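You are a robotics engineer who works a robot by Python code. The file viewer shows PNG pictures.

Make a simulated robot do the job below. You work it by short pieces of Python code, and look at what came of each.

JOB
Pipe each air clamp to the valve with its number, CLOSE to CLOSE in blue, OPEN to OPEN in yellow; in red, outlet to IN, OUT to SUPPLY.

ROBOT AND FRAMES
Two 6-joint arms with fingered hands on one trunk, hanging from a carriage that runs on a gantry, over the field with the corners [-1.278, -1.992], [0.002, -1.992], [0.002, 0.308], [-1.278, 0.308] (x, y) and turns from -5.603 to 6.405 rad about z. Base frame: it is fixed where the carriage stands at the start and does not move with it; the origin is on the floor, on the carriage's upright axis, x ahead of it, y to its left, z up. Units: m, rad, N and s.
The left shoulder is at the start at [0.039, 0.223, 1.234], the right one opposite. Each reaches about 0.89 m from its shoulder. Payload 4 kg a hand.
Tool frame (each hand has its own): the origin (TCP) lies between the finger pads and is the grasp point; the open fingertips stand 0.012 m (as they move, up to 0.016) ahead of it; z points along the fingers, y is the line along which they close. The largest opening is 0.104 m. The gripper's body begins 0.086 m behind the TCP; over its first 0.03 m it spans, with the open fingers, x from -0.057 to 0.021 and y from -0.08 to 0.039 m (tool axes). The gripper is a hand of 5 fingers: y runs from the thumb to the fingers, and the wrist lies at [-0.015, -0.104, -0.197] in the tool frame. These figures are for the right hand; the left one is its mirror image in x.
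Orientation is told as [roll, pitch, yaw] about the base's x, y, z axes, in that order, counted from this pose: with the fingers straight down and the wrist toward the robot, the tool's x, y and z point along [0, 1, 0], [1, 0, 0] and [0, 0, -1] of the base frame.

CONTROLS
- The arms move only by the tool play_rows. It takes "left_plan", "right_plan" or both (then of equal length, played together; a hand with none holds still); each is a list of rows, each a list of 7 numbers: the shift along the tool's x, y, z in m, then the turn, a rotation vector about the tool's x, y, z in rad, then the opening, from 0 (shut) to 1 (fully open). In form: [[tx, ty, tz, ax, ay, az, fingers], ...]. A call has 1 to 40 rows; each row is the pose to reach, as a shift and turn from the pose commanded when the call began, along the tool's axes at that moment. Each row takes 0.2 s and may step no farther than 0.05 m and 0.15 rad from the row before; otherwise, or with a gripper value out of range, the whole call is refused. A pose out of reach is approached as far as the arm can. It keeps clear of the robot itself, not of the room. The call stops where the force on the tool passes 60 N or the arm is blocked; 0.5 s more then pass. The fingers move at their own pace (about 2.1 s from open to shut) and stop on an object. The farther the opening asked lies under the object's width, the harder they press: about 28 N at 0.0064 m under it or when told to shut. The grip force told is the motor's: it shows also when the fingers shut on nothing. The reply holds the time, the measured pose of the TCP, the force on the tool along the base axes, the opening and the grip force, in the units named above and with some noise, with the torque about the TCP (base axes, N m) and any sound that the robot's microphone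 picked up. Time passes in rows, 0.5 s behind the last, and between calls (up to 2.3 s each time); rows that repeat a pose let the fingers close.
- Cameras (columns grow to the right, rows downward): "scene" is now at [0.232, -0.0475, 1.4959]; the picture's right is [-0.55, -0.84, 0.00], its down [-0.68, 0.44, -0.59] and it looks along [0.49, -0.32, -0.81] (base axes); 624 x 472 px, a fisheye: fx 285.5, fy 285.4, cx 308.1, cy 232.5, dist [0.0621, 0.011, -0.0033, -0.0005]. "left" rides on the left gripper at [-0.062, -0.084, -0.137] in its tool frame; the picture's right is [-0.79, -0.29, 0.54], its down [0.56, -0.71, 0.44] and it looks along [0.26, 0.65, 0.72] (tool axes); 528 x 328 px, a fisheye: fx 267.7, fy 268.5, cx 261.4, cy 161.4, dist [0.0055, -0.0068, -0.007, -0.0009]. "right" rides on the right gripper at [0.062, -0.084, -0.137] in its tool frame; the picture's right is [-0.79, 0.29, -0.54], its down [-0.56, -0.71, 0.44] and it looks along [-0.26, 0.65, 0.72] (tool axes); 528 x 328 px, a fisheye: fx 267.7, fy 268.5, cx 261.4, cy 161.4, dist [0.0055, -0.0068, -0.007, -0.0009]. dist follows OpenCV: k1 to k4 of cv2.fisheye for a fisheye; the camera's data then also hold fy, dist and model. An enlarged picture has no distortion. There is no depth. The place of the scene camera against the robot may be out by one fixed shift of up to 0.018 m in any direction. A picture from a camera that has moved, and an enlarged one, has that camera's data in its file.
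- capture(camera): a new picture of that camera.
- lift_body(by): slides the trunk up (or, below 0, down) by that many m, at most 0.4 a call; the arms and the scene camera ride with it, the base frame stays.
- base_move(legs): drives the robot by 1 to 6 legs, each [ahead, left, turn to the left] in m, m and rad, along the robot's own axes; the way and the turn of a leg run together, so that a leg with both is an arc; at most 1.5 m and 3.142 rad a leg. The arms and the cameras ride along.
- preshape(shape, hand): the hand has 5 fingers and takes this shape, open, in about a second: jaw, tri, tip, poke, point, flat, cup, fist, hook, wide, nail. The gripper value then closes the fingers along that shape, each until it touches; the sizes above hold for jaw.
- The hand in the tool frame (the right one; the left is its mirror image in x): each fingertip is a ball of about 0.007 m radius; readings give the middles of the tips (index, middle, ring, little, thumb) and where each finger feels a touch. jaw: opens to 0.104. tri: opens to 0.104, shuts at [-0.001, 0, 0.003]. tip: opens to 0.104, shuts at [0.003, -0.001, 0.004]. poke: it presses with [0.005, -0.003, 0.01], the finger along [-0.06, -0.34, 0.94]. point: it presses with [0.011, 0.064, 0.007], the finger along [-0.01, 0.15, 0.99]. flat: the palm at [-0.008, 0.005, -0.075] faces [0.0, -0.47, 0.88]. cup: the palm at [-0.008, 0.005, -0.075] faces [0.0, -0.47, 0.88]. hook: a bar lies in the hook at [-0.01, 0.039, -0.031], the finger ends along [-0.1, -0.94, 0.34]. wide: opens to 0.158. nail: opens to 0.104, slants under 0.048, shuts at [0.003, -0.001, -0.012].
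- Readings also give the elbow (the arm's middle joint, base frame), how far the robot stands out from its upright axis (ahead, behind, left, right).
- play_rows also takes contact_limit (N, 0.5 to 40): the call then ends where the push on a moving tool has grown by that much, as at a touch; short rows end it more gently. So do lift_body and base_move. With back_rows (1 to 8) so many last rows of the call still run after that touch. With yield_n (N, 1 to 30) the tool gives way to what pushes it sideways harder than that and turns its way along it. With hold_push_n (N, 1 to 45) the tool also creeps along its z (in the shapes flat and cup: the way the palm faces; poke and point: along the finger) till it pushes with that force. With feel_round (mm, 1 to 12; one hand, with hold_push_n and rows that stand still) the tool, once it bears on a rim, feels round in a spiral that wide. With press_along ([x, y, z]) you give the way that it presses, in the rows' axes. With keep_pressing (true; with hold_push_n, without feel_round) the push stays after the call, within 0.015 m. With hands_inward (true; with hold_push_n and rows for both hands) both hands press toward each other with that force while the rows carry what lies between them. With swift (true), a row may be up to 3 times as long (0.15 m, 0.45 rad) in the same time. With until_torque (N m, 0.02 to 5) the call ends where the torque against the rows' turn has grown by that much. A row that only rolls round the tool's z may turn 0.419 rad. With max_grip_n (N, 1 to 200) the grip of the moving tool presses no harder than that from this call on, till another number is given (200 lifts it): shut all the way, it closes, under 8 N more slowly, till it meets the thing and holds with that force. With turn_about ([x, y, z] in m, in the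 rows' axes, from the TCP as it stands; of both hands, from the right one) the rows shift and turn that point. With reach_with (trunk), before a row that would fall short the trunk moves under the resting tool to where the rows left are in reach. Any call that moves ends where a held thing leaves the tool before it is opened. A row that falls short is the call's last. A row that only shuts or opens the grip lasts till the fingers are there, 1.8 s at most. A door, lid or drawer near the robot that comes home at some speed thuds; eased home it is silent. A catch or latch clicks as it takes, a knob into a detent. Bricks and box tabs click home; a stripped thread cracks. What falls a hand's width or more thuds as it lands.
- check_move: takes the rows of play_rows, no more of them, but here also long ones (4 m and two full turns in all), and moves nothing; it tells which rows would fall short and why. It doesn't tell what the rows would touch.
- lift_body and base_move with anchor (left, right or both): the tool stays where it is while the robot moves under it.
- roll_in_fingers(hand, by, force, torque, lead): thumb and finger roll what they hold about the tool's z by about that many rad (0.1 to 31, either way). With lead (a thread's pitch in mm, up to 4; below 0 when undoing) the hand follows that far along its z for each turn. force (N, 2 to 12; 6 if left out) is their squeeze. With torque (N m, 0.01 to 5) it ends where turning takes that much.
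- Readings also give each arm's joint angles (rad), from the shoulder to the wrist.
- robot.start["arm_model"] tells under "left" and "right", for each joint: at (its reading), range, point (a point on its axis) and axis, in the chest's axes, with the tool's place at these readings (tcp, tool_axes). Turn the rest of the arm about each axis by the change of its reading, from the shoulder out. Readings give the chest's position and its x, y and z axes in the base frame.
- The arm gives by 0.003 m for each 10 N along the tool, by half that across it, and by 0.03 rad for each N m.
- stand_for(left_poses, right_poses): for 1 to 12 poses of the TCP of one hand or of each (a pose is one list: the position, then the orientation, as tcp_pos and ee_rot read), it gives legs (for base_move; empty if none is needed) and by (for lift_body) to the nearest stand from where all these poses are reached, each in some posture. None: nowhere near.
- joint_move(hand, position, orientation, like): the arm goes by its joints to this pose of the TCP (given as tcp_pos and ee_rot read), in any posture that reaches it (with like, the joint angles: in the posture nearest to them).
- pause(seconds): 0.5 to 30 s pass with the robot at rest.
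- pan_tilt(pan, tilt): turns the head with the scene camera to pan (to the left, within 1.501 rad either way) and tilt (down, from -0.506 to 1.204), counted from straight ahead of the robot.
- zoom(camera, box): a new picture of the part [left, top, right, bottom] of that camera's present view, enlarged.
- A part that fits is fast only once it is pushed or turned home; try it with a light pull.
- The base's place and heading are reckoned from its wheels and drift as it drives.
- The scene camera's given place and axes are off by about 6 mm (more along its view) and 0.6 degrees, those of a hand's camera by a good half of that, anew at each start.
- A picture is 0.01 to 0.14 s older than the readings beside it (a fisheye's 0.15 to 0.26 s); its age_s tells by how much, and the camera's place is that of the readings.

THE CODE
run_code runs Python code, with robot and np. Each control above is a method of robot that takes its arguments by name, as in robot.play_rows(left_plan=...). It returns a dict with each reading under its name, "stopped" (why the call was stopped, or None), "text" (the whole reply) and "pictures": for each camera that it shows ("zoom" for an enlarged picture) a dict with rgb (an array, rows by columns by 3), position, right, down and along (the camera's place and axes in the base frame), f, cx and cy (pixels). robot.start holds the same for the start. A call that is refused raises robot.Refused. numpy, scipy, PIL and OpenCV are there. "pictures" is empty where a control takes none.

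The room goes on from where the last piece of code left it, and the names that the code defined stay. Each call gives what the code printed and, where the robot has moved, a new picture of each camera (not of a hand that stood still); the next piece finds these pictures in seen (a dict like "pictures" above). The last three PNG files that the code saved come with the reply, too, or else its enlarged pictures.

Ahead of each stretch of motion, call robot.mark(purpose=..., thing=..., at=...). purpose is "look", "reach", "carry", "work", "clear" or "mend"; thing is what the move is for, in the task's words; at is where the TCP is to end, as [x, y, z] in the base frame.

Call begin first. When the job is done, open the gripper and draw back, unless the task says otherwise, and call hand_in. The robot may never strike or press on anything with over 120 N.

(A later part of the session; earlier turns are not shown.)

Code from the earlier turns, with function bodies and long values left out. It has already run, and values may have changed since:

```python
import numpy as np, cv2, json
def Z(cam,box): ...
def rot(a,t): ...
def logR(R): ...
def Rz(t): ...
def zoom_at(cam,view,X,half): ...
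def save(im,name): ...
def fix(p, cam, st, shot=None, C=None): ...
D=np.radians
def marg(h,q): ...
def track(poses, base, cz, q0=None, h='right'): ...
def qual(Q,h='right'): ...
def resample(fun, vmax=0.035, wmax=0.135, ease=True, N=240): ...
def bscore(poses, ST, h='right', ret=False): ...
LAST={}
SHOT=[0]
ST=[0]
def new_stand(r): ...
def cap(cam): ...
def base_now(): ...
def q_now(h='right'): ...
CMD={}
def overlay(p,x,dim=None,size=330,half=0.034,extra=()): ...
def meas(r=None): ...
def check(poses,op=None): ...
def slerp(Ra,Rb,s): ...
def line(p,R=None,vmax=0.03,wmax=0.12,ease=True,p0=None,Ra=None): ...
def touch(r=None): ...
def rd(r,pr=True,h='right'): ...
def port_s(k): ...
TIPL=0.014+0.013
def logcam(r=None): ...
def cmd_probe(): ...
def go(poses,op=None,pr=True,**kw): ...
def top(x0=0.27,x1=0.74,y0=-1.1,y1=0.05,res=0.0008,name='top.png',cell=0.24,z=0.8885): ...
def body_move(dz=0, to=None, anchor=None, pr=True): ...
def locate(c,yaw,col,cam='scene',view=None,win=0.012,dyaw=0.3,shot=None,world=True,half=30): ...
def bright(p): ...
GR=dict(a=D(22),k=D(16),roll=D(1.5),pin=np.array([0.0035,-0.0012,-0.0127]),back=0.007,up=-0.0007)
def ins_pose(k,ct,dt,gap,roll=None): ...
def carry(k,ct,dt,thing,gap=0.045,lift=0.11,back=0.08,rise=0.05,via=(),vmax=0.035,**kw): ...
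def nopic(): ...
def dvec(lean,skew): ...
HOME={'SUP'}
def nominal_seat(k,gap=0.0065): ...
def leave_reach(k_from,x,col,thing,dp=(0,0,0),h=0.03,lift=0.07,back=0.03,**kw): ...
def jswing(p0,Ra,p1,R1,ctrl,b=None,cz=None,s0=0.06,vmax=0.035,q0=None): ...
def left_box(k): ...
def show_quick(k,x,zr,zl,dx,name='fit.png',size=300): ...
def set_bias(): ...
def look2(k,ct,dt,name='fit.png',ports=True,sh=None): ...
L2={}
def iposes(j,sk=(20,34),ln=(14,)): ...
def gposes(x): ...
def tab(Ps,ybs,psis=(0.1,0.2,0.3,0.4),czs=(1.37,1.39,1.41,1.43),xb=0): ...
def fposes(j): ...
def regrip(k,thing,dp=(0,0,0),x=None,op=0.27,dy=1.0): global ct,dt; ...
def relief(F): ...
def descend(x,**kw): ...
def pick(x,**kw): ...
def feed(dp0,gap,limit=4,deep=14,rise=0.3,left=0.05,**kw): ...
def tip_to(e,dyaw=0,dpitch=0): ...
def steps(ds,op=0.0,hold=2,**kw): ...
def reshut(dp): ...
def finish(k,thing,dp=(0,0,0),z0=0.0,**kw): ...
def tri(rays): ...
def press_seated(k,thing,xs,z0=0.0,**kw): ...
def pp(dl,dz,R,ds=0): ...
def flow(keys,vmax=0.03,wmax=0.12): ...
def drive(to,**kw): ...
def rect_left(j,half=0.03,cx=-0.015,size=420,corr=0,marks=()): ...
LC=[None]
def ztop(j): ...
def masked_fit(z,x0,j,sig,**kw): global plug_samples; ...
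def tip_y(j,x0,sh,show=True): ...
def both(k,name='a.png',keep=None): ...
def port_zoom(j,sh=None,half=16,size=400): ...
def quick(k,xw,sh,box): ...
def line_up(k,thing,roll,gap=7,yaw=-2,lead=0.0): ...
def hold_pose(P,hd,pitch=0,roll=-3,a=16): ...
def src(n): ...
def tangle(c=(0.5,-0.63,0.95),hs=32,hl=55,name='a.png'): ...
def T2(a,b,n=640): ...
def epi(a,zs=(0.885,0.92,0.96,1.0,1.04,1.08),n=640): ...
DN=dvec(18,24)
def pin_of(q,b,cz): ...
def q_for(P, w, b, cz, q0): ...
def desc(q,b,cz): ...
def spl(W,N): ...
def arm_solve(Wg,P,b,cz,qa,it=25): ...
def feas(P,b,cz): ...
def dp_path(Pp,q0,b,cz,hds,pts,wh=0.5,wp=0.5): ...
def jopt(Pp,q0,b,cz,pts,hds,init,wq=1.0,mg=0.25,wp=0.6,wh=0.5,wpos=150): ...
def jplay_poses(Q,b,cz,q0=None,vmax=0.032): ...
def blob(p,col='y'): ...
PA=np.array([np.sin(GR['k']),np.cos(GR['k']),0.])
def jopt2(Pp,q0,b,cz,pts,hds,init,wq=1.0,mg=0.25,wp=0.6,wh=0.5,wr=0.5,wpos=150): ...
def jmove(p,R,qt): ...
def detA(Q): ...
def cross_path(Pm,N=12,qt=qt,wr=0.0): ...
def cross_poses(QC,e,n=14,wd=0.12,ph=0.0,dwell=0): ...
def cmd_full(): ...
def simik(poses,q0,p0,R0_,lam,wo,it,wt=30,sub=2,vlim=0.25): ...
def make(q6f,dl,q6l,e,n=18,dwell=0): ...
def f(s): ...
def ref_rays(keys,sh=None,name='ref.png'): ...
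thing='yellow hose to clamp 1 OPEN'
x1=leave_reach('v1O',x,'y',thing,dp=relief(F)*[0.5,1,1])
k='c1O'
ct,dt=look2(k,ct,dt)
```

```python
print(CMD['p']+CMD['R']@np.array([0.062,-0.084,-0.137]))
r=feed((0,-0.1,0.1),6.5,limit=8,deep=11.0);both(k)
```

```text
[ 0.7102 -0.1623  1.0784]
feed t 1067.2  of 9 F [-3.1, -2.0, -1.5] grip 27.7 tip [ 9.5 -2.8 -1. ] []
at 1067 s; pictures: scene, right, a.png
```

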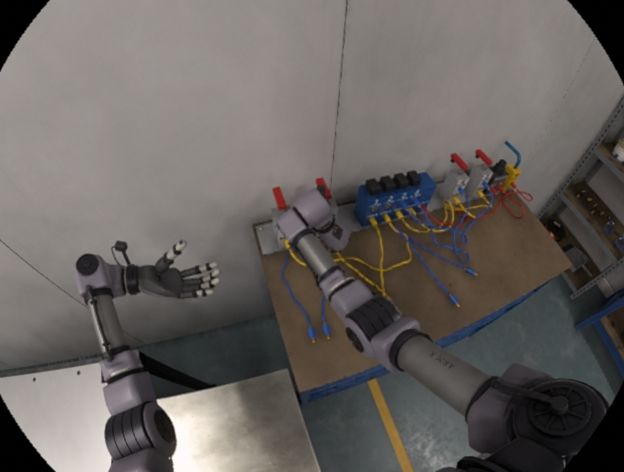

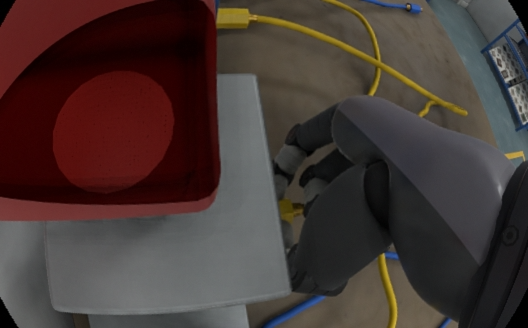

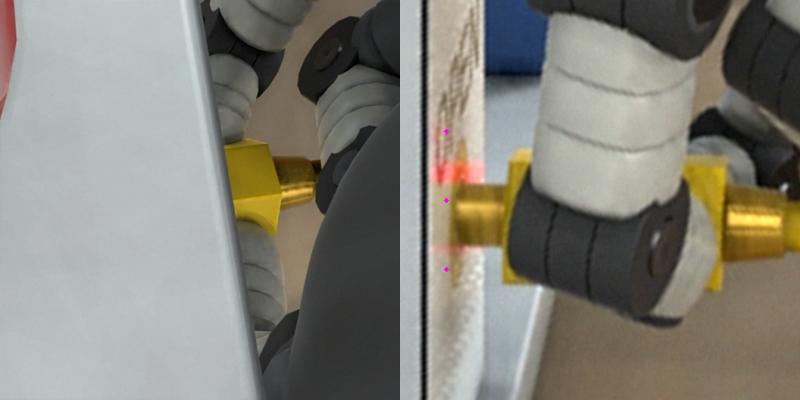

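```python
r=regrip(k,thing,(-1.6,-1.0,-0.8),x=nominal_seat(k,0.0080)+[0,0,-0.001,0,0,0],op=0.26);both(k);touch()
```

```text
t 1069.5  F [-0.2, 0.0, 0.2] None tip [ 4.9 -1.1 -3.5] []
   tips [[0.0071, 0.0172, -0.0119], [-0.0105, -0.0038, -0.0472], [0.0012, -0.019, -0.0135]] touch None
at 1069 s; pictures: scene, right, a.png
```

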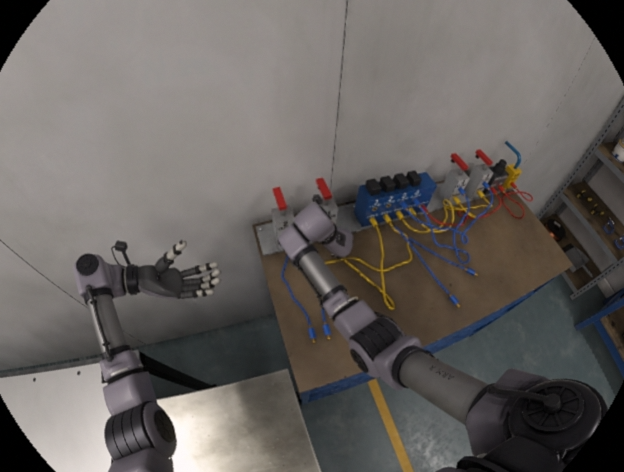

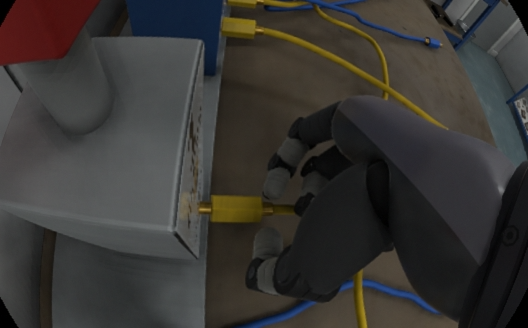

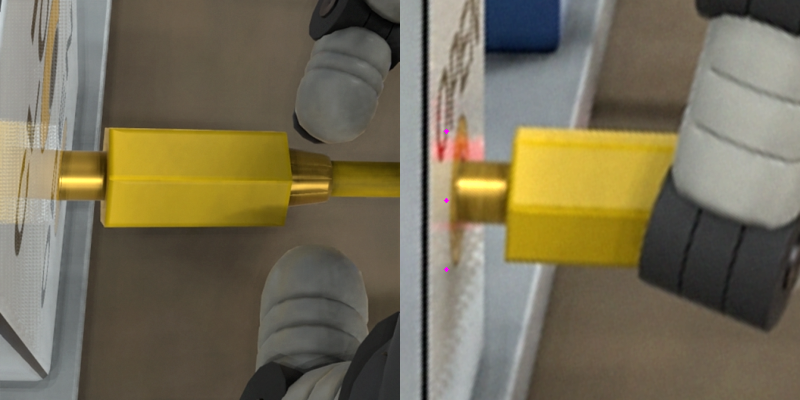

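```python
F=finish(k,thing,dp=(-1.3,-1.0,0.2),y0=1.0,zs=0.2,dist=17.5);print(k in HOME)
```

```text
shut t 1071.6 F [-0.1, -1.1, -0.1] w 0.0034 grip 12.5
   tips [[0.0053, 0.0056, -0.0116], [-0.0095, -0.0027, -0.0544], [-0.0004, -0.0101, -0.0146]] touch [[0.0071, 0.0017, -0.0142], None, None, None, [0.0042, -0.0053, -0.0139]]
level -0.9500000000000003
push t 1073.7  from [ 3.7 -1.  -0.8] F [-14.79  -2.92  -1.1 ] grip 28.0 tip [13.9 -0.8 -3.1] ['heard: snap']
glide [-12.1  -2.4  -3.3] t 1075.0 F [ 2.51 -0.39 -0.36] grip 27.8 tip [12.1 -1.7 -1.6]  
True
at 1075 s; pictures: scene, right, a.png
```

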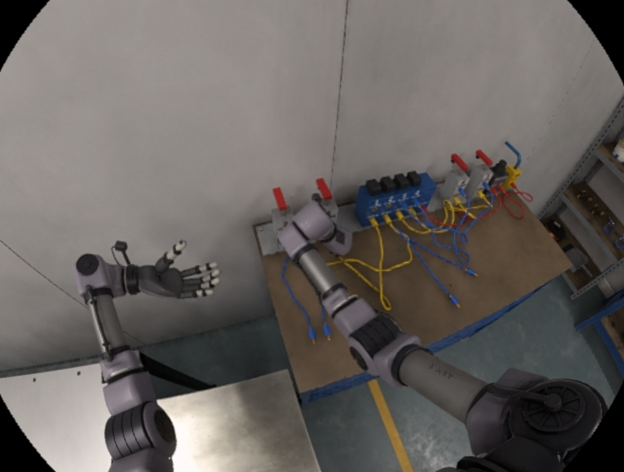

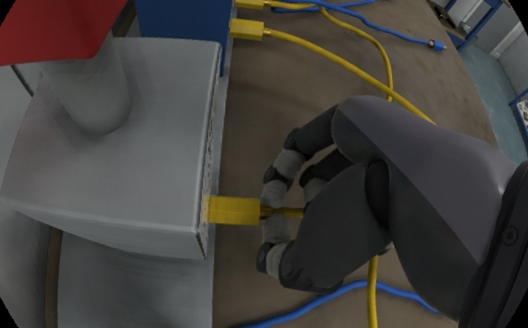

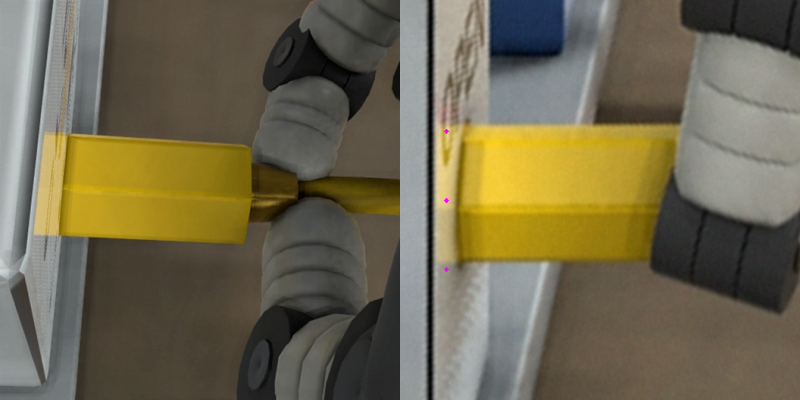

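```python
top(0.28,0.74,-0.68,0.05,res=0.0007)
xa,z=locate((0.423,-0.081),D(175),'b');xa[3]%=2*np.pi;xb_,z2=locate((0.427,-0.039),D(175),'b');xb_[3]%=2*np.pi
save(np.hstack([overlay(bright(z),xa,size=300,half=0.04),overlay(bright(z2),xb_,size=300,half=0.04)]),'fit.png')
ys=np.arange(-0.10,0.181,0.04);print(ys);czs=(1.37,1.40,1.42,1.44,1.46)
print('pick right');tab([gposes(xa)],ys,psis=(0.272,0.4),czs=czs)
print('pick left');tab([gposes(xb_)],ys,psis=(0.272,0.4),czs=czs)
for j in('v2C','c2C','v1C','c1C'):print(j);tab(iposes(j)+[fposes(j)],ys,psis=(0.15,0.272,0.4),czs=czs)
```

```text
plug scene [ 0.4257 -0.0798  0.8883] yaw 173.7 pitch -0.0 inl 0.91 score 1.35
plug scene [ 0.4288 -0.0395  0.8883] yaw 174.9 pitch -0.0 inl 0.93 score 1.34
[-0.1  -0.06 -0.02  0.02  0.06  0.1   0.14  0.18]
pick right
0.27  3 4 5 6 8 9 9 9 |  3 6 6 7 9 9 9 9 |  3 6 7 8 9 9 9 9 |  4 6 8 9 9 9 9 9 |  4 6 8 9 9 9 9 9
0.40  6 6 8 8 8 8 9 4 |  6 8 9 9 9 9 9 9 |  6 9 9 9 9 9 9 9 |  6 9 9 9 9 9 9 9 |  6 9 9 9 9 9 9 9
pick left
0.27  1 3 4 5 6 7 9 9 |  1 3 6 6 7 8 9 9 |  1 3 6 7 8 9 9 9 |  2 4 6 8 9 9 9 9 |  2 4 6 8 9 9 9 9
0.40  4 5 6 8 8 8 8 9 |  4 6 8 9 9 9 9 9 |  4 6 9 9 9 9 9 9 |  4 7 9 9 9 9 9 9 |  5 7 9 9 9 9 9 9
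v2C
0.15  2 3 3 4 . . . . |  4 4 5 . . . . . |  4 3 . . . . . . |  . . . . . . . . |  . . . . . . . .
0.27  0 1 1 2 3 5 . . |  2 2 3 4 5 . . . |  3 3 4 5 4 . . . |  4 5 5 5 . . . . |  6 6 4 . . . . .
0.40  . . 0 1 3 4 6 . |  0 1 2 3 4 6 2 . |  2 2 3 4 5 6 . . |  3 3 4 5 6 2 . . |  4 5 5 6 5 . . .
c2C
0.15  . . . . 0 2 2 2 |  . . . . . . 4 4 |  . . . . . . . 4 |  . . . . . . . . |  . . . . . . . .
0.27  . . 1 1 1 0 0 0 |  . . . 3 2 2 2 2 |  . . . . 3 3 3 3 |  . . . . 2 4 4 4 |  . . . . . 2 5 5
0.40  . 0 0 . . . . . |  . 2 1 1 0 0 0 0 |  . . 2 2 1 1 1 1 |  . . 4 3 2 2 2 2 |  . . . 4 4 3 3 3
v1C
0.15  2 2 2 3 4 3 . . |  4 4 4 5 2 . . . |  4 4 4 . . . . . |  . . . . . . . . |  . . . . . . . .
0.27  0 0 1 1 2 3 4 . |  2 2 2 3 4 5 3 . |  3 3 3 4 5 5 . . |  4 4 5 5 6 . . . |  5 5 6 5 . . . .
0.40  . . . 0 1 2 4 5 |  0 0 1 2 3 4 5 4 |  1 1 2 3 4 5 6 . |  2 3 3 4 5 6 4 . |  3 4 4 5 6 6 . .
c1C
0.15  . 2 2 2 2 2 2 3 |  . . 2 4 4 4 4 5 |  . . . . 4 5 4 . |  . . . . . . . . |  . . . . . . . .
0.27  1 1 0 0 0 0 1 1 |  3 2 2 2 2 2 2 3 |  2 3 3 3 3 3 3 4 |  . 4 4 4 4 4 5 5 |  . . 4 5 5 5 6 5
0.40  . . . . . . . 0 |  1 0 0 0 0 0 1 2 |  2 1 1 1 1 1 2 3 |  3 2 2 2 2 3 3 4 |  4 4 3 3 3 4 4 5
at 1075 s; pictures: top.png, fit.png
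```

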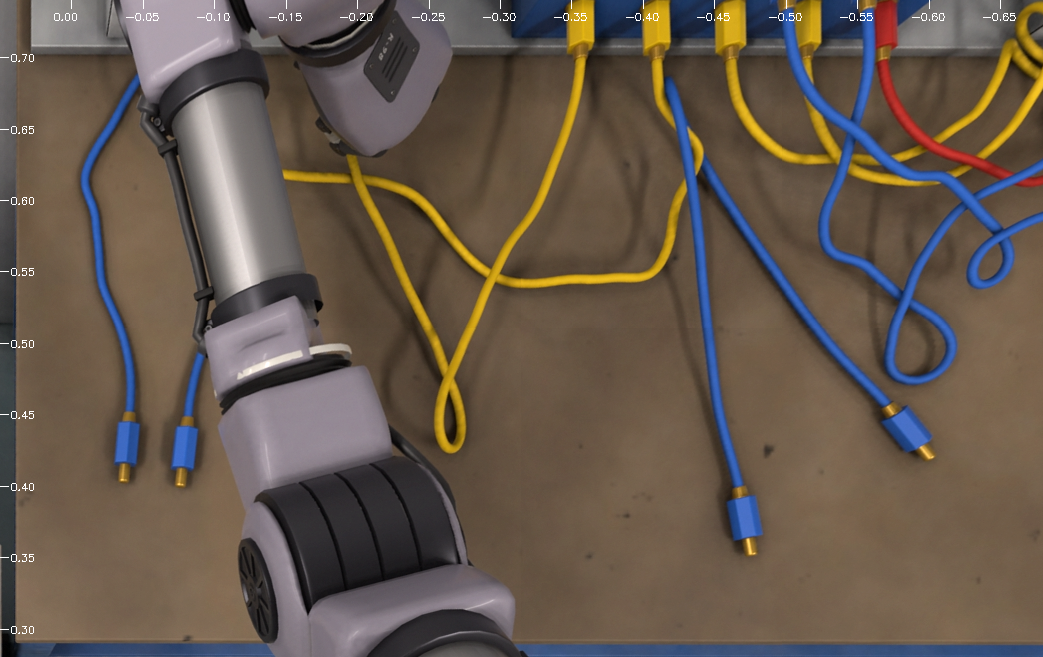

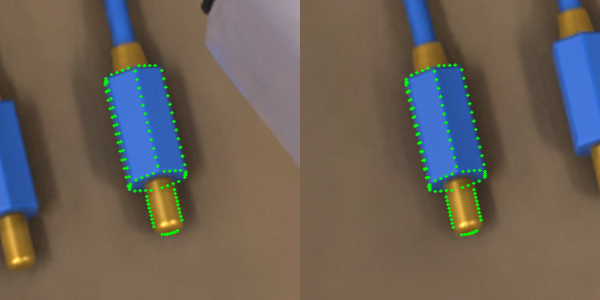

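```python
b,cz=base_now();print(b,cz)
xl,z=locate((0.378,-0.47),D(187),'b');xl[3]%=2*np.pi;xr,z2=locate((0.442,-0.585),D(225),'b');xr[3]%=2*np.pi
for st_ in[(0,0.029,0.272,1.40),(0,0.029,0.272,1.41),(0,0.06,0.272,1.41),(0,0.06,0.33,1.425),(0,0.06,0.38,1.44),(0,0.08,0.38,1.43)]:
    o=[]
    for j in('v2C','c2C','v1C','c1C'):
        Ps=iposes(j,sk=(20,32),ln=(11,20))+[fposes(j)];m=min(bscore(P_,[st_])[0] for P_ in Ps);T=track([P_[-1] for P_ in Ps],np.array(st_[:3]),st_[3]);o.append('%s %.2f elb %s'%(j,m,None if T is None else np.round(T[:,2].min(),2)))
    print(st_,o,'picks',[round(float(bscore(gposes(x_),[st_])[0]),2) for x_ in(xa,xb_,xl,xr)])
vs=fix(cap('scene'),'scene',ST[0]);vr=fix(cap('right'),'right',ST[0])
a=zoom_at('scene',vs,np.array([0.47,-0.27,0.9]),30);vl=fix(cap('left'),'left',ST[0]);c_=zoom_at('left',vl,np.array([0.55,-0.27,0.92]),70)
zs_,zl_=fix(a,'scene',ST[0]),fix(c_,'left',ST[0]);save(np.hstack([cv2.resize(bright(q)['rgb'],(640,640),interpolation=cv2.INTER_CUBIC) for q in(a,c_)]),'a.png')
```

```text
[-0.0012  0.0265  0.276 ] 1.3709
plug scene [ 0.3784 -0.4719  0.8883] yaw 190.9 pitch -0.2 inl 0.94 score 1.20
plug scene [ 0.441  -0.5853  0.8883] yaw 219.0 pitch 0.4 inl 0.94 score 1.19
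(0, 0.029, 0.272, 1.4) ['v2C 0.22 elb 0.56', 'c2C 0.14 elb 0.26', 'v1C 0.16 elb 0.68', 'c1C 0.10 elb 0.7'] picks [0.4, 0.34, 0.5, -9.0]
(0, 0.029, 0.272, 1.41) ['v2C 0.25 elb 0.5', 'c2C -9.00 elb None', 'v1C 0.19 elb 0.64', 'c1C 0.12 elb 0.66'] picks [0.42, 0.36, 0.53, -9.0]
(0, 0.06, 0.272, 1.41) ['v2C 0.14 elb 0.3', 'c2C 0.15 elb 0.4', 'v1C 0.23 elb 0.57', 'c1C 0.13 elb 0.69'] picks [0.47, 0.4, 0.43, -9.0]
(0, 0.06, 0.33, 1.425) ['v2C 0.25 elb 0.43', 'c2C 0.15 elb 0.52', 'v1C 0.24 elb 0.64', 'c1C 0.13 elb 0.76'] picks [0.59, 0.49, 0.38, -9.0]
(0, 0.06, 0.38, 1.44) ['v2C 0.28 elb 0.47', 'c2C 0.15 elb 0.59', 'v1C 0.26 elb 0.67', 'c1C 0.14 elb 0.8'] picks [0.61, 0.59, 0.3, -9.0]
(0, 0.08, 0.38, 1.43) ['v2C 0.23 elb 0.42', 'c2C 0.11 elb 0.69', 'v1C 0.26 elb 0.67', 'c1C 0.11 elb 0.85'] picks [0.59, 0.6, 0.15, -9.0]
at 1075 s; pictures: a.png
```

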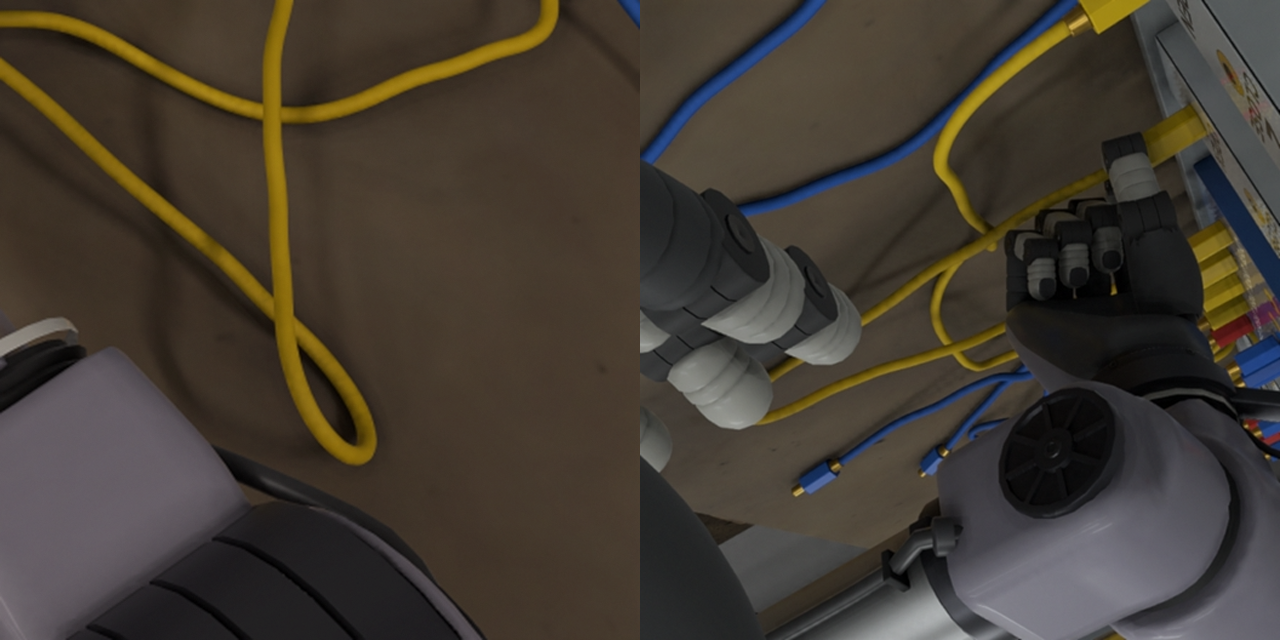

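```python
thing='blue hose to valve 2 CLOSE';x1=leave_reach('c1O',xa,'b',thing,dp=relief(F)*[0.5,1,1])
```

```text
rows 26 qual (np.float64(0.35), 0.18)
[[0.673, -0.18, 0.922], [0.644, -0.175, 0.961], [0.613, -0.166, 0.973], [0.582, -0.155, 0.979], [0.551, -0.142, 0.981], [0.52, -0.127, 0.98], [0.489, -0.112, 0.973], [0.458, -0.095, 0.957], [0.434, -0.081, 0.915]]
t 1081.7  F [0.0, 0.4, 0.5] []
   camera pose - aim mm [ 2.  -0.3 -1. ] [ 3.5 -1.4 -1.7]
plug right [ 0.4266 -0.082   0.8882] yaw 173.2 pitch -0.7 inl 0.70 score 1.23
   vs scene mm [ 0.9 -2.2 -0.1] deg -0.4
at 1082 s; pictures: scene, right, fit.png
```

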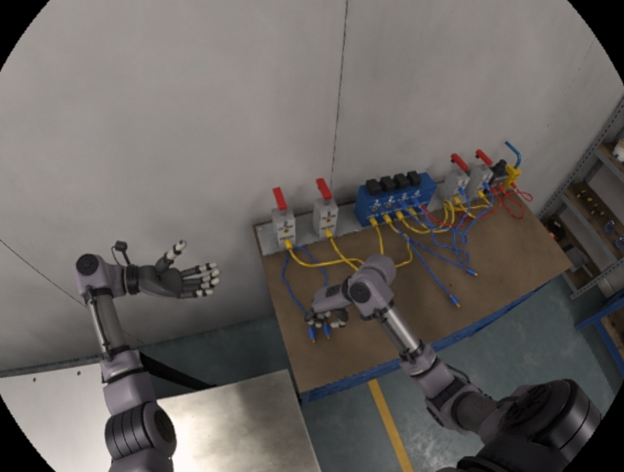

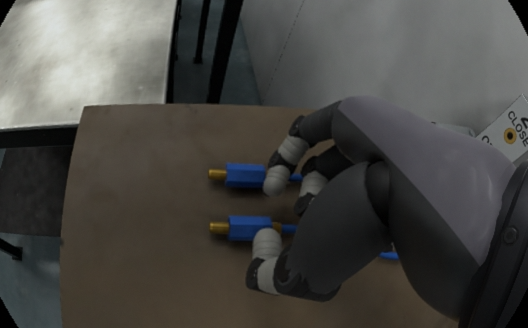

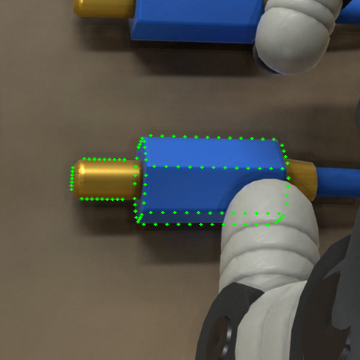

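```python
r=pick(x1)
```

```text
t 1083.3  tcp [0.4335, -0.0829, 0.8744] aim [ 0.4337 -0.0828  0.872 ] mean F [-2.22, 0.54, 7.23] T [0.05, -0.07, 0.02]
   tips [[0.0068, 0.0152, -0.013], [-0.0099, -0.0035, -0.0469], [0.0008, -0.0192, -0.0132]] touch [[0.004, 0.0207, -0.007], None, None, None, [-0.0048, -0.0137, -0.0064]]
landed True
t 1084.6  tcp [0.4344, -0.082, 0.872] F [-1.5, -0.2, 5.0] [-0.82, 1.61, 7.18] w 0.0135 grip 27.8 []
   tips [[0.0069, 0.0082, -0.0148], [-0.01, -0.0034, -0.0517], [-0.0013, -0.0119, -0.0152]] touch [[0.0057, 0.0071, -0.0136], None, None, None, [0.0002, -0.0072, -0.014]]
at 1085 s; pictures: scene, right, r.png
```

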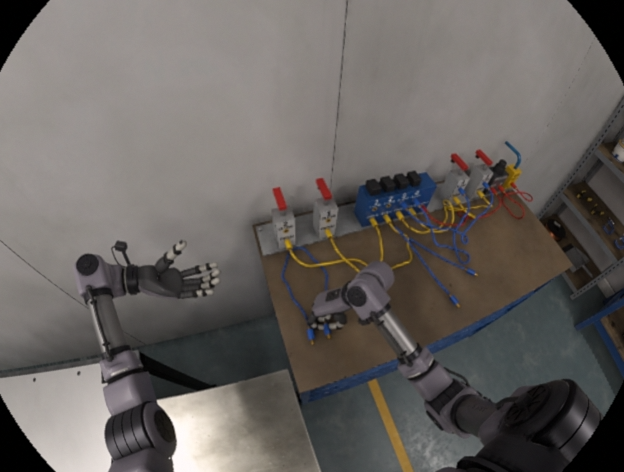

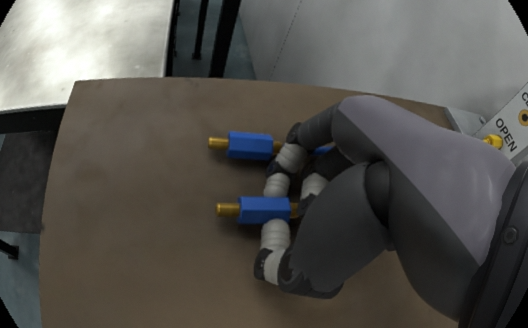

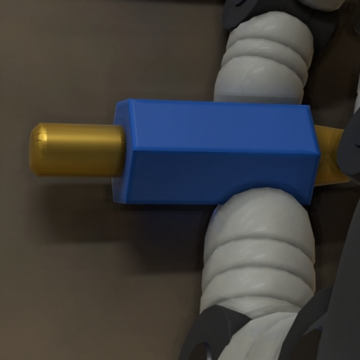

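```python
k='v2C';LC[0]=None;dt=dvec(15,24);ct=np.array([0.0035,-0.0013,-0.0127])+dt*0.007
robot.mark(purpose='carry',thing=thing,at=ins_pose(k,ct,dt,-0.007)[0].tolist())
body_move(dz=1.41-base_now()[1]);b,cz=base_now();qn=q_now()
for P_ in[(0.45,-0.17,1.03),(0.48,-0.22,1.10),(0.5,-0.30,1.08),(0.55,-0.3,1.10),(0.55,-0.38,1.06)]:
    o=[]
    for hd in(170,140,110,80,50,20,0):
        T=track([hold_pose(P_,hd,10,roll=0,a=18)],b,cz);o.append('  -  ' if T is None else '%.1f/%.0f'%(marg('right',T[0]),detA(T[0])[0]))
    print(P_,o)
```

```text
t 1086.1 stop None | tcp [ 0.4329 -0.0827  0.9101] F [-0.6, 0.5, -0.1] w 0.0076 g 12.8 q [-0.03  0.22  1.9   0.78 -1.57 -0.5 ] cz 1.4084
    right_touch: [[0.0056, 0.0055, -0.0124], -, -, -, [-0.0004, -0.0089, -0.0117]]
   aim-meas [-0.3 -0.4 -0.5] [-3.6 -0.4  5. ]
(0.45, -0.17, 1.03) ['0.4/-19', '0.3/-11', '0.2/-8', '0.2/-11', '0.2/-15', '0.1/-21', '0.1/-25']
(0.48, -0.22, 1.1) ['0.4/-16', '  -  ', '  -  ', '  -  ', '0.1/-9', '0.0/-17', '  -  ']
(0.5, -0.3, 1.08) ['0.5/-18', '  -  ', '  -  ', '  -  ', '  -  ', '0.1/-13', '  -  ']
(0.55, -0.3, 1.1) ['0.2/-24', '0.8/-12', '  -  ', '  -  ', '0.3/-7', '0.0/-17', '  -  ']
(0.55, -0.38, 1.06) ['0.2/-22', '0.8/-14', '  -  ', '  -  ', '  -  ', '0.3/-13', '0.1/-19']
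at 1086 s; pictures: scene, right, left
```

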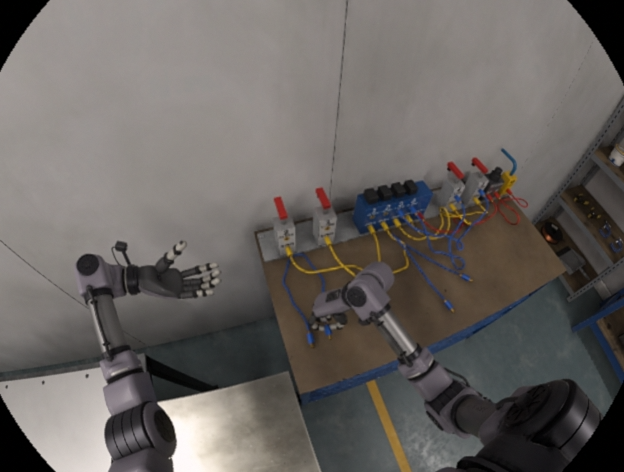

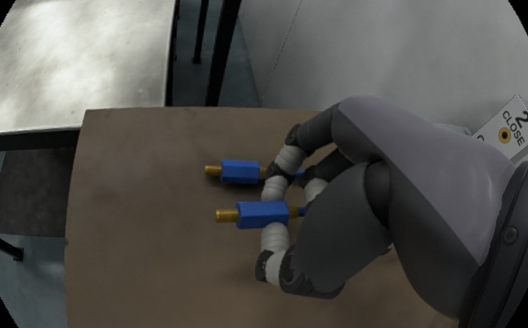

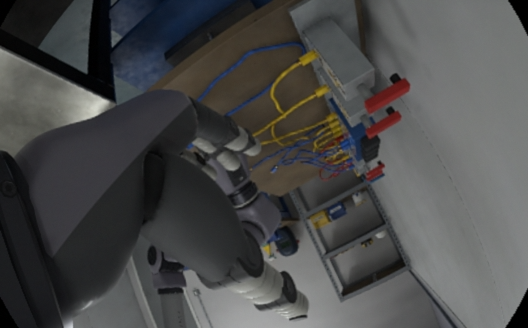

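```python
def show_sw(P,step=2):
    T=track(P,b,cz,q_now());print(len(P),qual(T),'det max %.1f'%detA(T).max() if T is not None else None)
    if T is None:return
    for (p,R),q in list(zip(P,T))[::step]:
        d=R@DN;print('  ',np.round(p+R@GR['pin'],3),'hd %.0f pitch %.0f roll %.0f det %.0f'%(np.degrees(np.arctan2(d[1],d[0])),np.degrees(np.arcsin(d[2])),np.degrees(np.arcsin((R@PA)[2])),detA(q)[0]),np.round(q,2))
pre,Rp=ins_pose(k,ct,dt,0.032);p0=CMD['p'].copy()
P=jswing(p0,CMD['R'].copy(),pre,Rp,[p0+[0.01,-0.03,0.14],np.array([0.53,-0.25,1.10]),pre+[-0.07,0,0.07]],s0=0.1,vmax=0.03);show_sw(P)
```

```text
28 (np.float64(0.26), 0.14) det max -12.1
   [ 0.434 -0.086  0.934] hd 174 pitch -2 roll 2 det -26 [-0.04  0.23  1.95  0.77 -1.58 -0.5 ]
   [ 0.441 -0.105  0.981] hd 176 pitch -10 roll -0 det -19 [-0.07  0.32  2.13  0.76 -1.58 -0.48]
   [ 0.459 -0.138  1.023] hd 165 pitch -13 roll -4 det -15 [-0.07  0.43  2.23  0.69 -1.59 -0.23]
   [ 0.479 -0.172  1.045] hd 151 pitch -14 roll -7 det -13 [-0.05  0.52  2.25  0.61 -1.6   0.03]
   [ 0.497 -0.202  1.057] hd 136 pitch -14 roll -8 det -12 [-0.04  0.58  2.23  0.53 -1.61  0.28]
   [ 0.514 -0.23   1.062] hd 121 pitch -14 roll -8 det -12 [-0.03  0.63  2.19  0.46 -1.62  0.52]
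   [ 0.53  -0.257  1.062] hd 106 pitch -13 roll -8 det -13 [-0.02  0.66  2.14  0.39 -1.63  0.74]
   [ 0.545 -0.283  1.059] hd 91 pitch -12 roll -6 det -14 [-0.    0.67  2.07  0.33 -1.64  0.96]
   [ 0.559 -0.307  1.053] hd 76 pitch -10 roll -5 det -16 [ 0.02  0.66  1.99  0.26 -1.64  1.17]
   [ 0.574 -0.329  1.044] hd 61 pitch -7 roll -4 det -19 [ 0.05  0.64  1.9   0.2  -1.65  1.38]
   [ 0.588 -0.349  1.032] hd 46 pitch -3 roll -3 det -23 [ 0.1   0.61  1.8   0.14 -1.66  1.58]
   [ 0.604 -0.366  1.017] hd 31 pitch -0 roll -4 det -27 [ 0.17  0.57  1.66  0.08 -1.67  1.78]
   [ 0.622 -0.38   0.998] hd 16 pitch 1 roll -6 det -33 [ 0.28  0.51  1.47  0.02 -1.68  1.96]
   [ 0.641 -0.386  0.978] hd 3 pitch 0 roll -8 det -36 [ 0.44  0.46  1.21 -0.02 -1.68  2.1 ]
at 1086 s; pictures: none, as the robot has not moved
```

```python
def part(P,i0,i1,vmax=0.03,wmax=0.135):
    A=[(CMD['p'].copy(),CMD['R'].copy())]+list(P[i0:i1]);n=len(A)-1
    def f(s):
        i=min(int(s*n),n-1);a=s*n-i;return A[i][0]+(A[i+1][0]-A[i][0])*a,slerp(A[i][1],A[i+1][1],a)
    return resample(f,vmax,wmax,N=4*n)
PS=P;r=go(part(PS,0,13),0.0,max_grip_n=200)
top(0.25,0.74,-0.55,0.10,res=0.0008)
vl=fix(cap('left'),'left',ST[0]);c_=zoom_at('left',vl,np.array([0.57,-0.17,0.95]),90);save(bright(c_)['rgb'],'a.png')
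```

```text
t 1089.4 stop None | tcp [ 0.53   -0.2608  1.0505] F [-0.9, -0.1, -1.2] w 0.0077 g 12.7 q [-0.01  0.66  2.13  0.4  -1.63  0.74] cz 1.4085
    right_touch: [[0.005, 0.0066, -0.0127], -, -, -, [0.0, -0.0093, -0.0131]]
at 1090 s; pictures: scene, right, top.png, a.png
```

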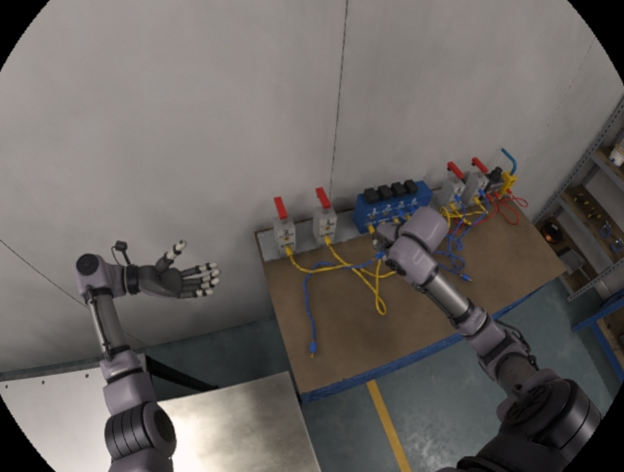

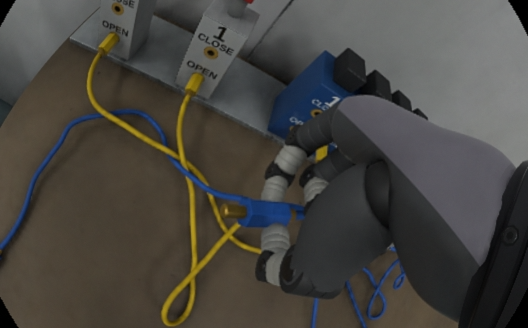

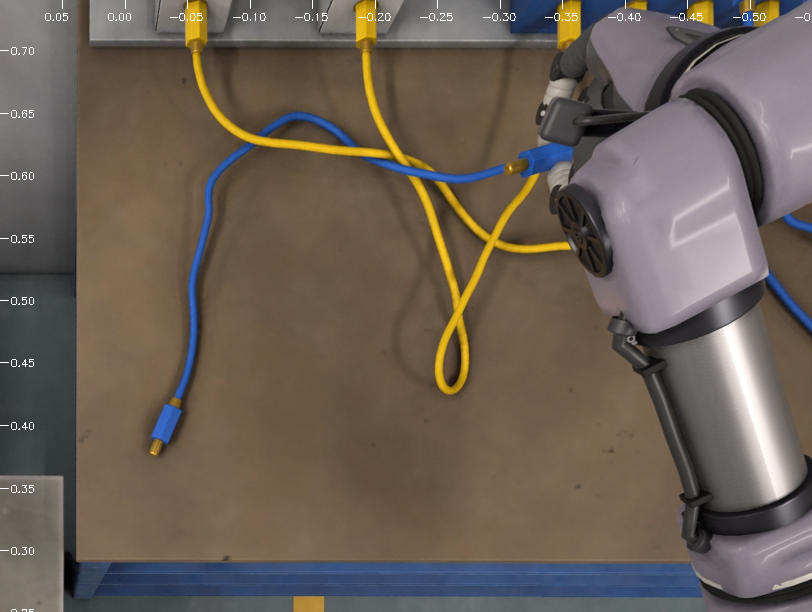

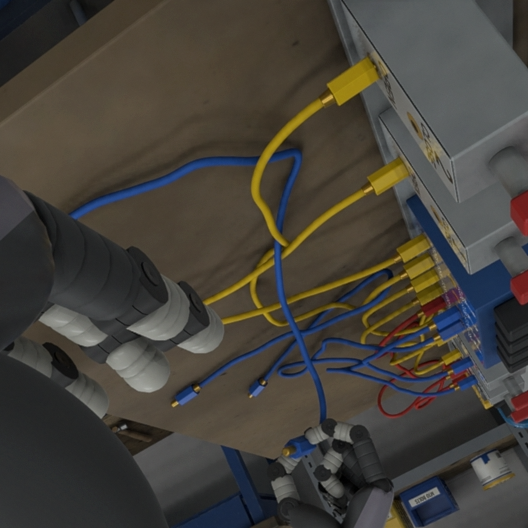

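```python
r=go(part(PS,13,len(PS)),0.0);logcam()
ct,dt=look2(k,ct,dt);set_bias()
top(0.25,0.74,-0.55,0.10,res=0.0008)
```

```text
t 1093.9 stop None | tcp [ 0.6476 -0.3845  0.9614] F [0.3, -0.1, 0.6] w 0.0081 g 13.4 q [ 0.48  0.45  1.13 -0.02 -1.68  2.12] cz 1.4085
    right_touch: [[0.0056, 0.0062, -0.0125], -, -, -, [-0.0008, -0.0074, -0.0131]]
pnp ['v1C', 'v2C'] shift mm [-0.5  0.6 -0.3] rms 0.36
held [ 10.   -5.3 -14.6] lean -3.1 skew 25.7 low by -1.3 | tip rel port [-34.5   0.9  12.5] reading [-32.3  -0.9  12.7] yaw,pitch [-1.4 20.2] | scores right 0.77 left 0.65 ring 0.23 [-5.  3.] dl 4.9 dx -0.5
   aim minus true, mm [ 0.7 -1.6 -0.4]
at 1099 s; pictures: scene, right, fit.png, top.png
```

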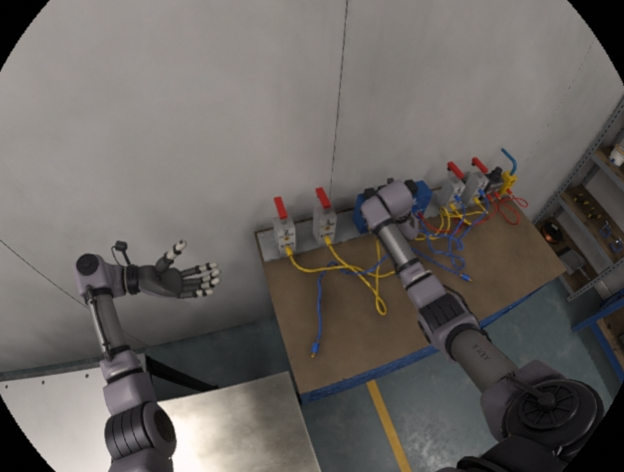

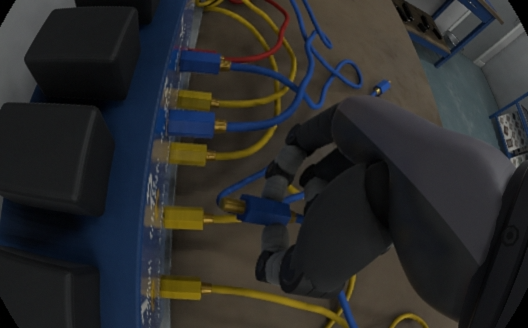

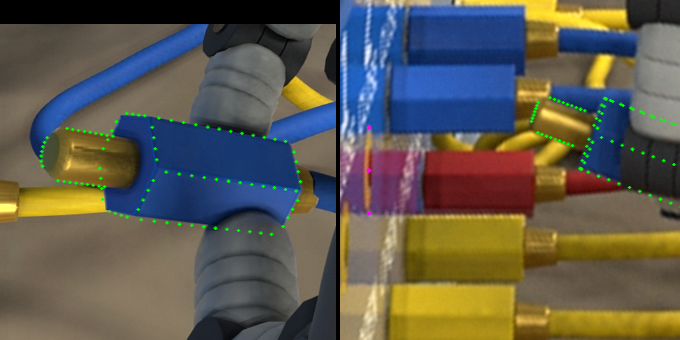

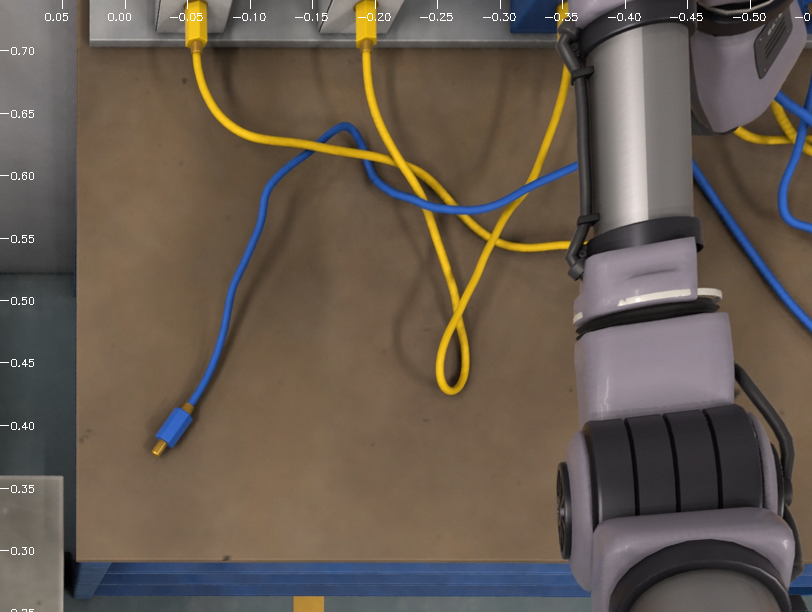

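```python
sh=SHOT[0];box=left_box(k);X,yw=port_s(k);p1,R1=tip_to((-7.5,0,0),dyaw=-1,dpitch=-13);P=line(p1,R1,vmax=0.014,wmax=0.08)
print(qual(track(P+[(p1+[0.02,0,0],R1)],b,cz,q_now())),'camera',np.round(p1+R1@np.array([0.062,-0.084,-0.137]),3))
robot.mark(purpose='work',thing=thing,at=(p1+[0.014,0,0]).tolist())
r=go(P,0.0,pr=False,contact_limit=6);d=R1@dt;print(r['stopped'],r['right_ft_force'])
e,x,zr,zl,info=quick(k,np.r_[p1+R1@ct,np.arctan2(d[1],d[0]),np.arcsin(d[2]),L2['x'][5]],sh,box)
print('t',r['time'],'quick: tip',np.round(e,1),'yaw,pitch',np.round(np.degrees([x[3]-yw,x[4]]),1),'scores',np.round(info[:4],2));show_quick(k,x,zr,zl,info[4])
```

```text
(-9, 9) camera [ 0.75  -0.358  1.106]
None [-0.2, 1.1, -1.1]
t 1100.5 quick: tip [-6.6  0.3 -0.7] yaw,pitch [-4.5  7.2] scores [ 0.75  0.83  0.   -0.8 ]
at 1102 s; pictures: scene, right, fit.png
```

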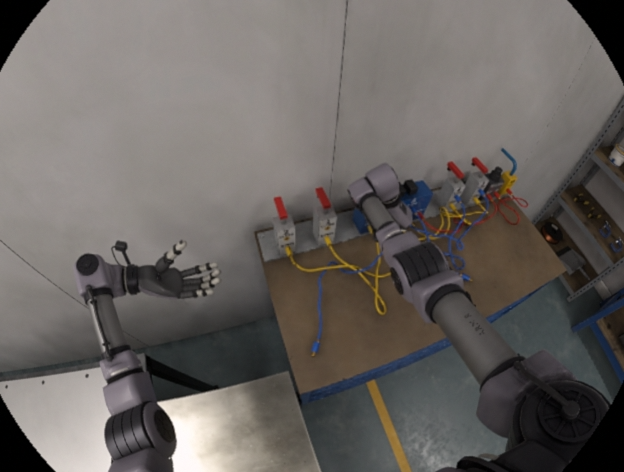

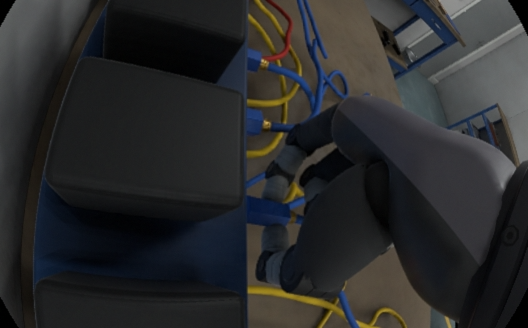

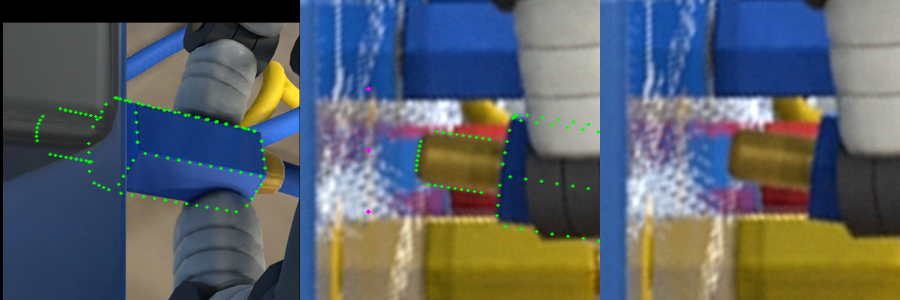

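```python
print(np.round(q_now(),2),base_now())
for a_ in(0.008,0.011,0.014,0.017,0.02):
    T=track([(CMD['p']+[a_,0,0.001],CMD['R'])],b,cz,q_now());print(a_,None if T is None else np.round(T[0],2),check([(CMD['p']+[a_,0,0.001],CMD['R'])],0.0).split('\n')[0][:100])
nopic()
```

```text
[ 0.9   0.38  0.43 -0.19 -1.56  2.  ] (array([-0.0013,  0.0264,  0.276 ]), 1.4085)
0.008 [ 1.    0.38  0.24 -0.23 -1.48  2.02] every row is in reach
0.011 None right hand would fall short: row 1 (row 1: the arm is stretched; short by 0.004 m and 0.0 rad; the l
0.014 None right hand would fall short: row 1 (row 1: the arm is stretched; short by 0.007 m and 0.0 rad; the l
0.017 None right hand would fall short: row 1 (row 1: joint 3 at its end (1 is at the shoulder); short by 0.01 
0.02 None right hand would fall short: row 1 (row 1: the arm is stretched; short by 0.013 m and 0.0 rad; the l
at 1105 s; pictures: scene, n.png
```

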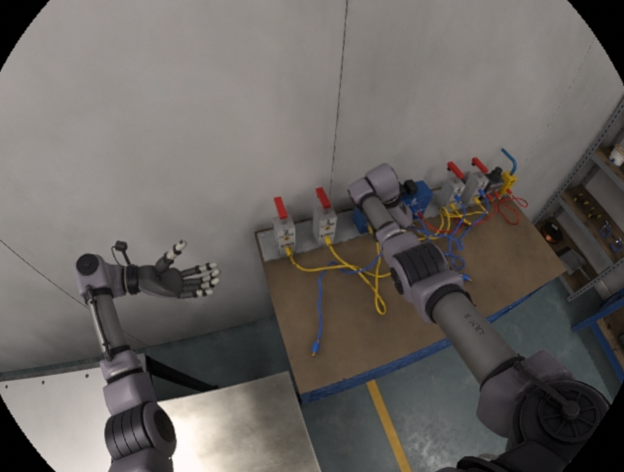

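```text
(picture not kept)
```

```python
def turned(dyaw,dpitch,droll,dp):
    pa=CMD['p'];Ra=CMD['R'];tp=pa+Ra@(ct+TIPL*dt);Rr=Rz(D(dyaw))@rot([0,-1.,0],D(dpitch))@rot(Ra@dt,D(droll));return tp+np.array(dp)/1000+Rr@(pa-tp),Rr@Ra
for dyaw in(0,2,3.5):
    for dro in(-8,-4,0,4,8):
        o=[]
        for dpi in(0,2):
            T=track([turned(dyaw,dpi,dro,(19,0,1))],b,cz,q_now());o.append(None if T is None else np.round(T[0][[2,4]],2))
        print(dyaw,dro,o)
```

```text
0 -8 [None, None]
0 -4 [None, None]
0 0 [None, None]
0 4 [None, None]
0 8 [None, None]
2 -8 [None, None]
2 -4 [None, None]
2 0 [None, None]
2 4 [None, None]
2 8 [None, None]
3.5 -8 [None, None]
3.5 -4 [None, array([ 0.17, -1.38])]
3.5 0 [None, array([ 0.19, -1.39])]
3.5 4 [None, None]
3.5 8 [None, None]
at 1105 s; pictures: none, as the robot has not moved
```

```python
pe=turned(1.5,0,0,(19,0,1))
for st_ in[(0,0.029,0.272,1.385),(0,0.029,0.272,1.37),(0,0.029,0.36,1.4085),(0,0.029,0.42,1.4085),(0,-0.02,0.272,1.4085),(0,0.0,0.34,1.4085)]:
    T=track([pe],np.array(st_[:3]),st_[3]);print(st_,None if T is None else np.round(T[0],2),'ferrule %.2f'%bscore(fposes(k),[st_])[0],'c2C %.2f'%min(bscore(P_,[st_])[0] for P_ in iposes('c2C',sk=(20,32),ln=(11,20))+[fposes('c2C')]))
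```

```text
(0, 0.029, 0.272, 1.385) [ 1.06  0.38  0.2  -0.26 -1.48  1.98] ferrule 0.26 c2C 0.10
(0, 0.029, 0.272, 1.37) [ 0.99  0.39  0.39 -0.23 -1.6   1.95] ferrule 0.22 c2C 0.06
(0, 0.029, 0.36, 1.4085) [ 0.86  0.48  0.45 -0.13 -1.56  1.98] ferrule 0.29 c2C 0.09
(0, 0.029, 0.42, 1.4085) [ 0.72  0.56  0.63 -0.02 -1.64  2.  ] ferrule 0.29 c2C 0.04
(0, -0.02, 0.272, 1.4085) [ 1.02  0.3   0.23 -0.27 -1.49  2.06] ferrule 0.27 c2C -9.00
(0, 0.0, 0.34, 1.4085) [ 0.86  0.42  0.5  -0.16 -1.61  2.02] ferrule 0.25 c2C 0.13
at 1105 s; pictures: none, as the robot has not moved
```

```python
v0=fix(cap('right'),'right',ST[0],sh);z0=fix(Z('right',[130,60,330,260]),'right',ST[0],sh);pc0,Rc0=CMD['p'].copy(),CMD['R'].copy();aim0=cmd_probe()
robot.mark(purpose='mend',thing=thing+': more reach',at=CMD['p'].tolist())
b0=np.array(LAST['robot x, y, heading']);r=rd(robot.base_move(legs=[[0,0,0.12]],anchor='both'));new_stand(r);b,cz=base_now();print(b,cz,np.round(q_now(),2))
print('aim moved',np.round((cmd_probe()-aim0)*1000,1),'meas-CMD',np.round((meas()[0]-pc0)*1000,1),np.round(logR(meas()[1]@Rc0.T)*1000,1))
z1=Z('right',[130,60,330,260]);save(np.hstack([bright(z0)['rgb'],bright(z1)['rgb']]),'a.png')
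```

```text
t 1109.5 stop None | tcp [ 0.6671 -0.3848  0.9564] F [-0.7, 0.5, 0.6] w 0.0082 g 12.9 q [ 0.66  0.54  0.75 -0.01 -1.71  2.03] cz 1.4085
    right_touch: [[0.0056, 0.0052, -0.0128], -, -, -, [-0.0006, -0.0083, -0.0115]]
[-0.0037  0.0279  0.388 ] 1.4085 [ 0.66  0.54  0.75 -0.01 -1.71  2.03]
aim moved [ 0.5 -0.9  0.6] meas-CMD [-0.3 -1.9 -0.1] [-6.2 -2.8  5. ]
at 1110 s; pictures: scene, a.png
```

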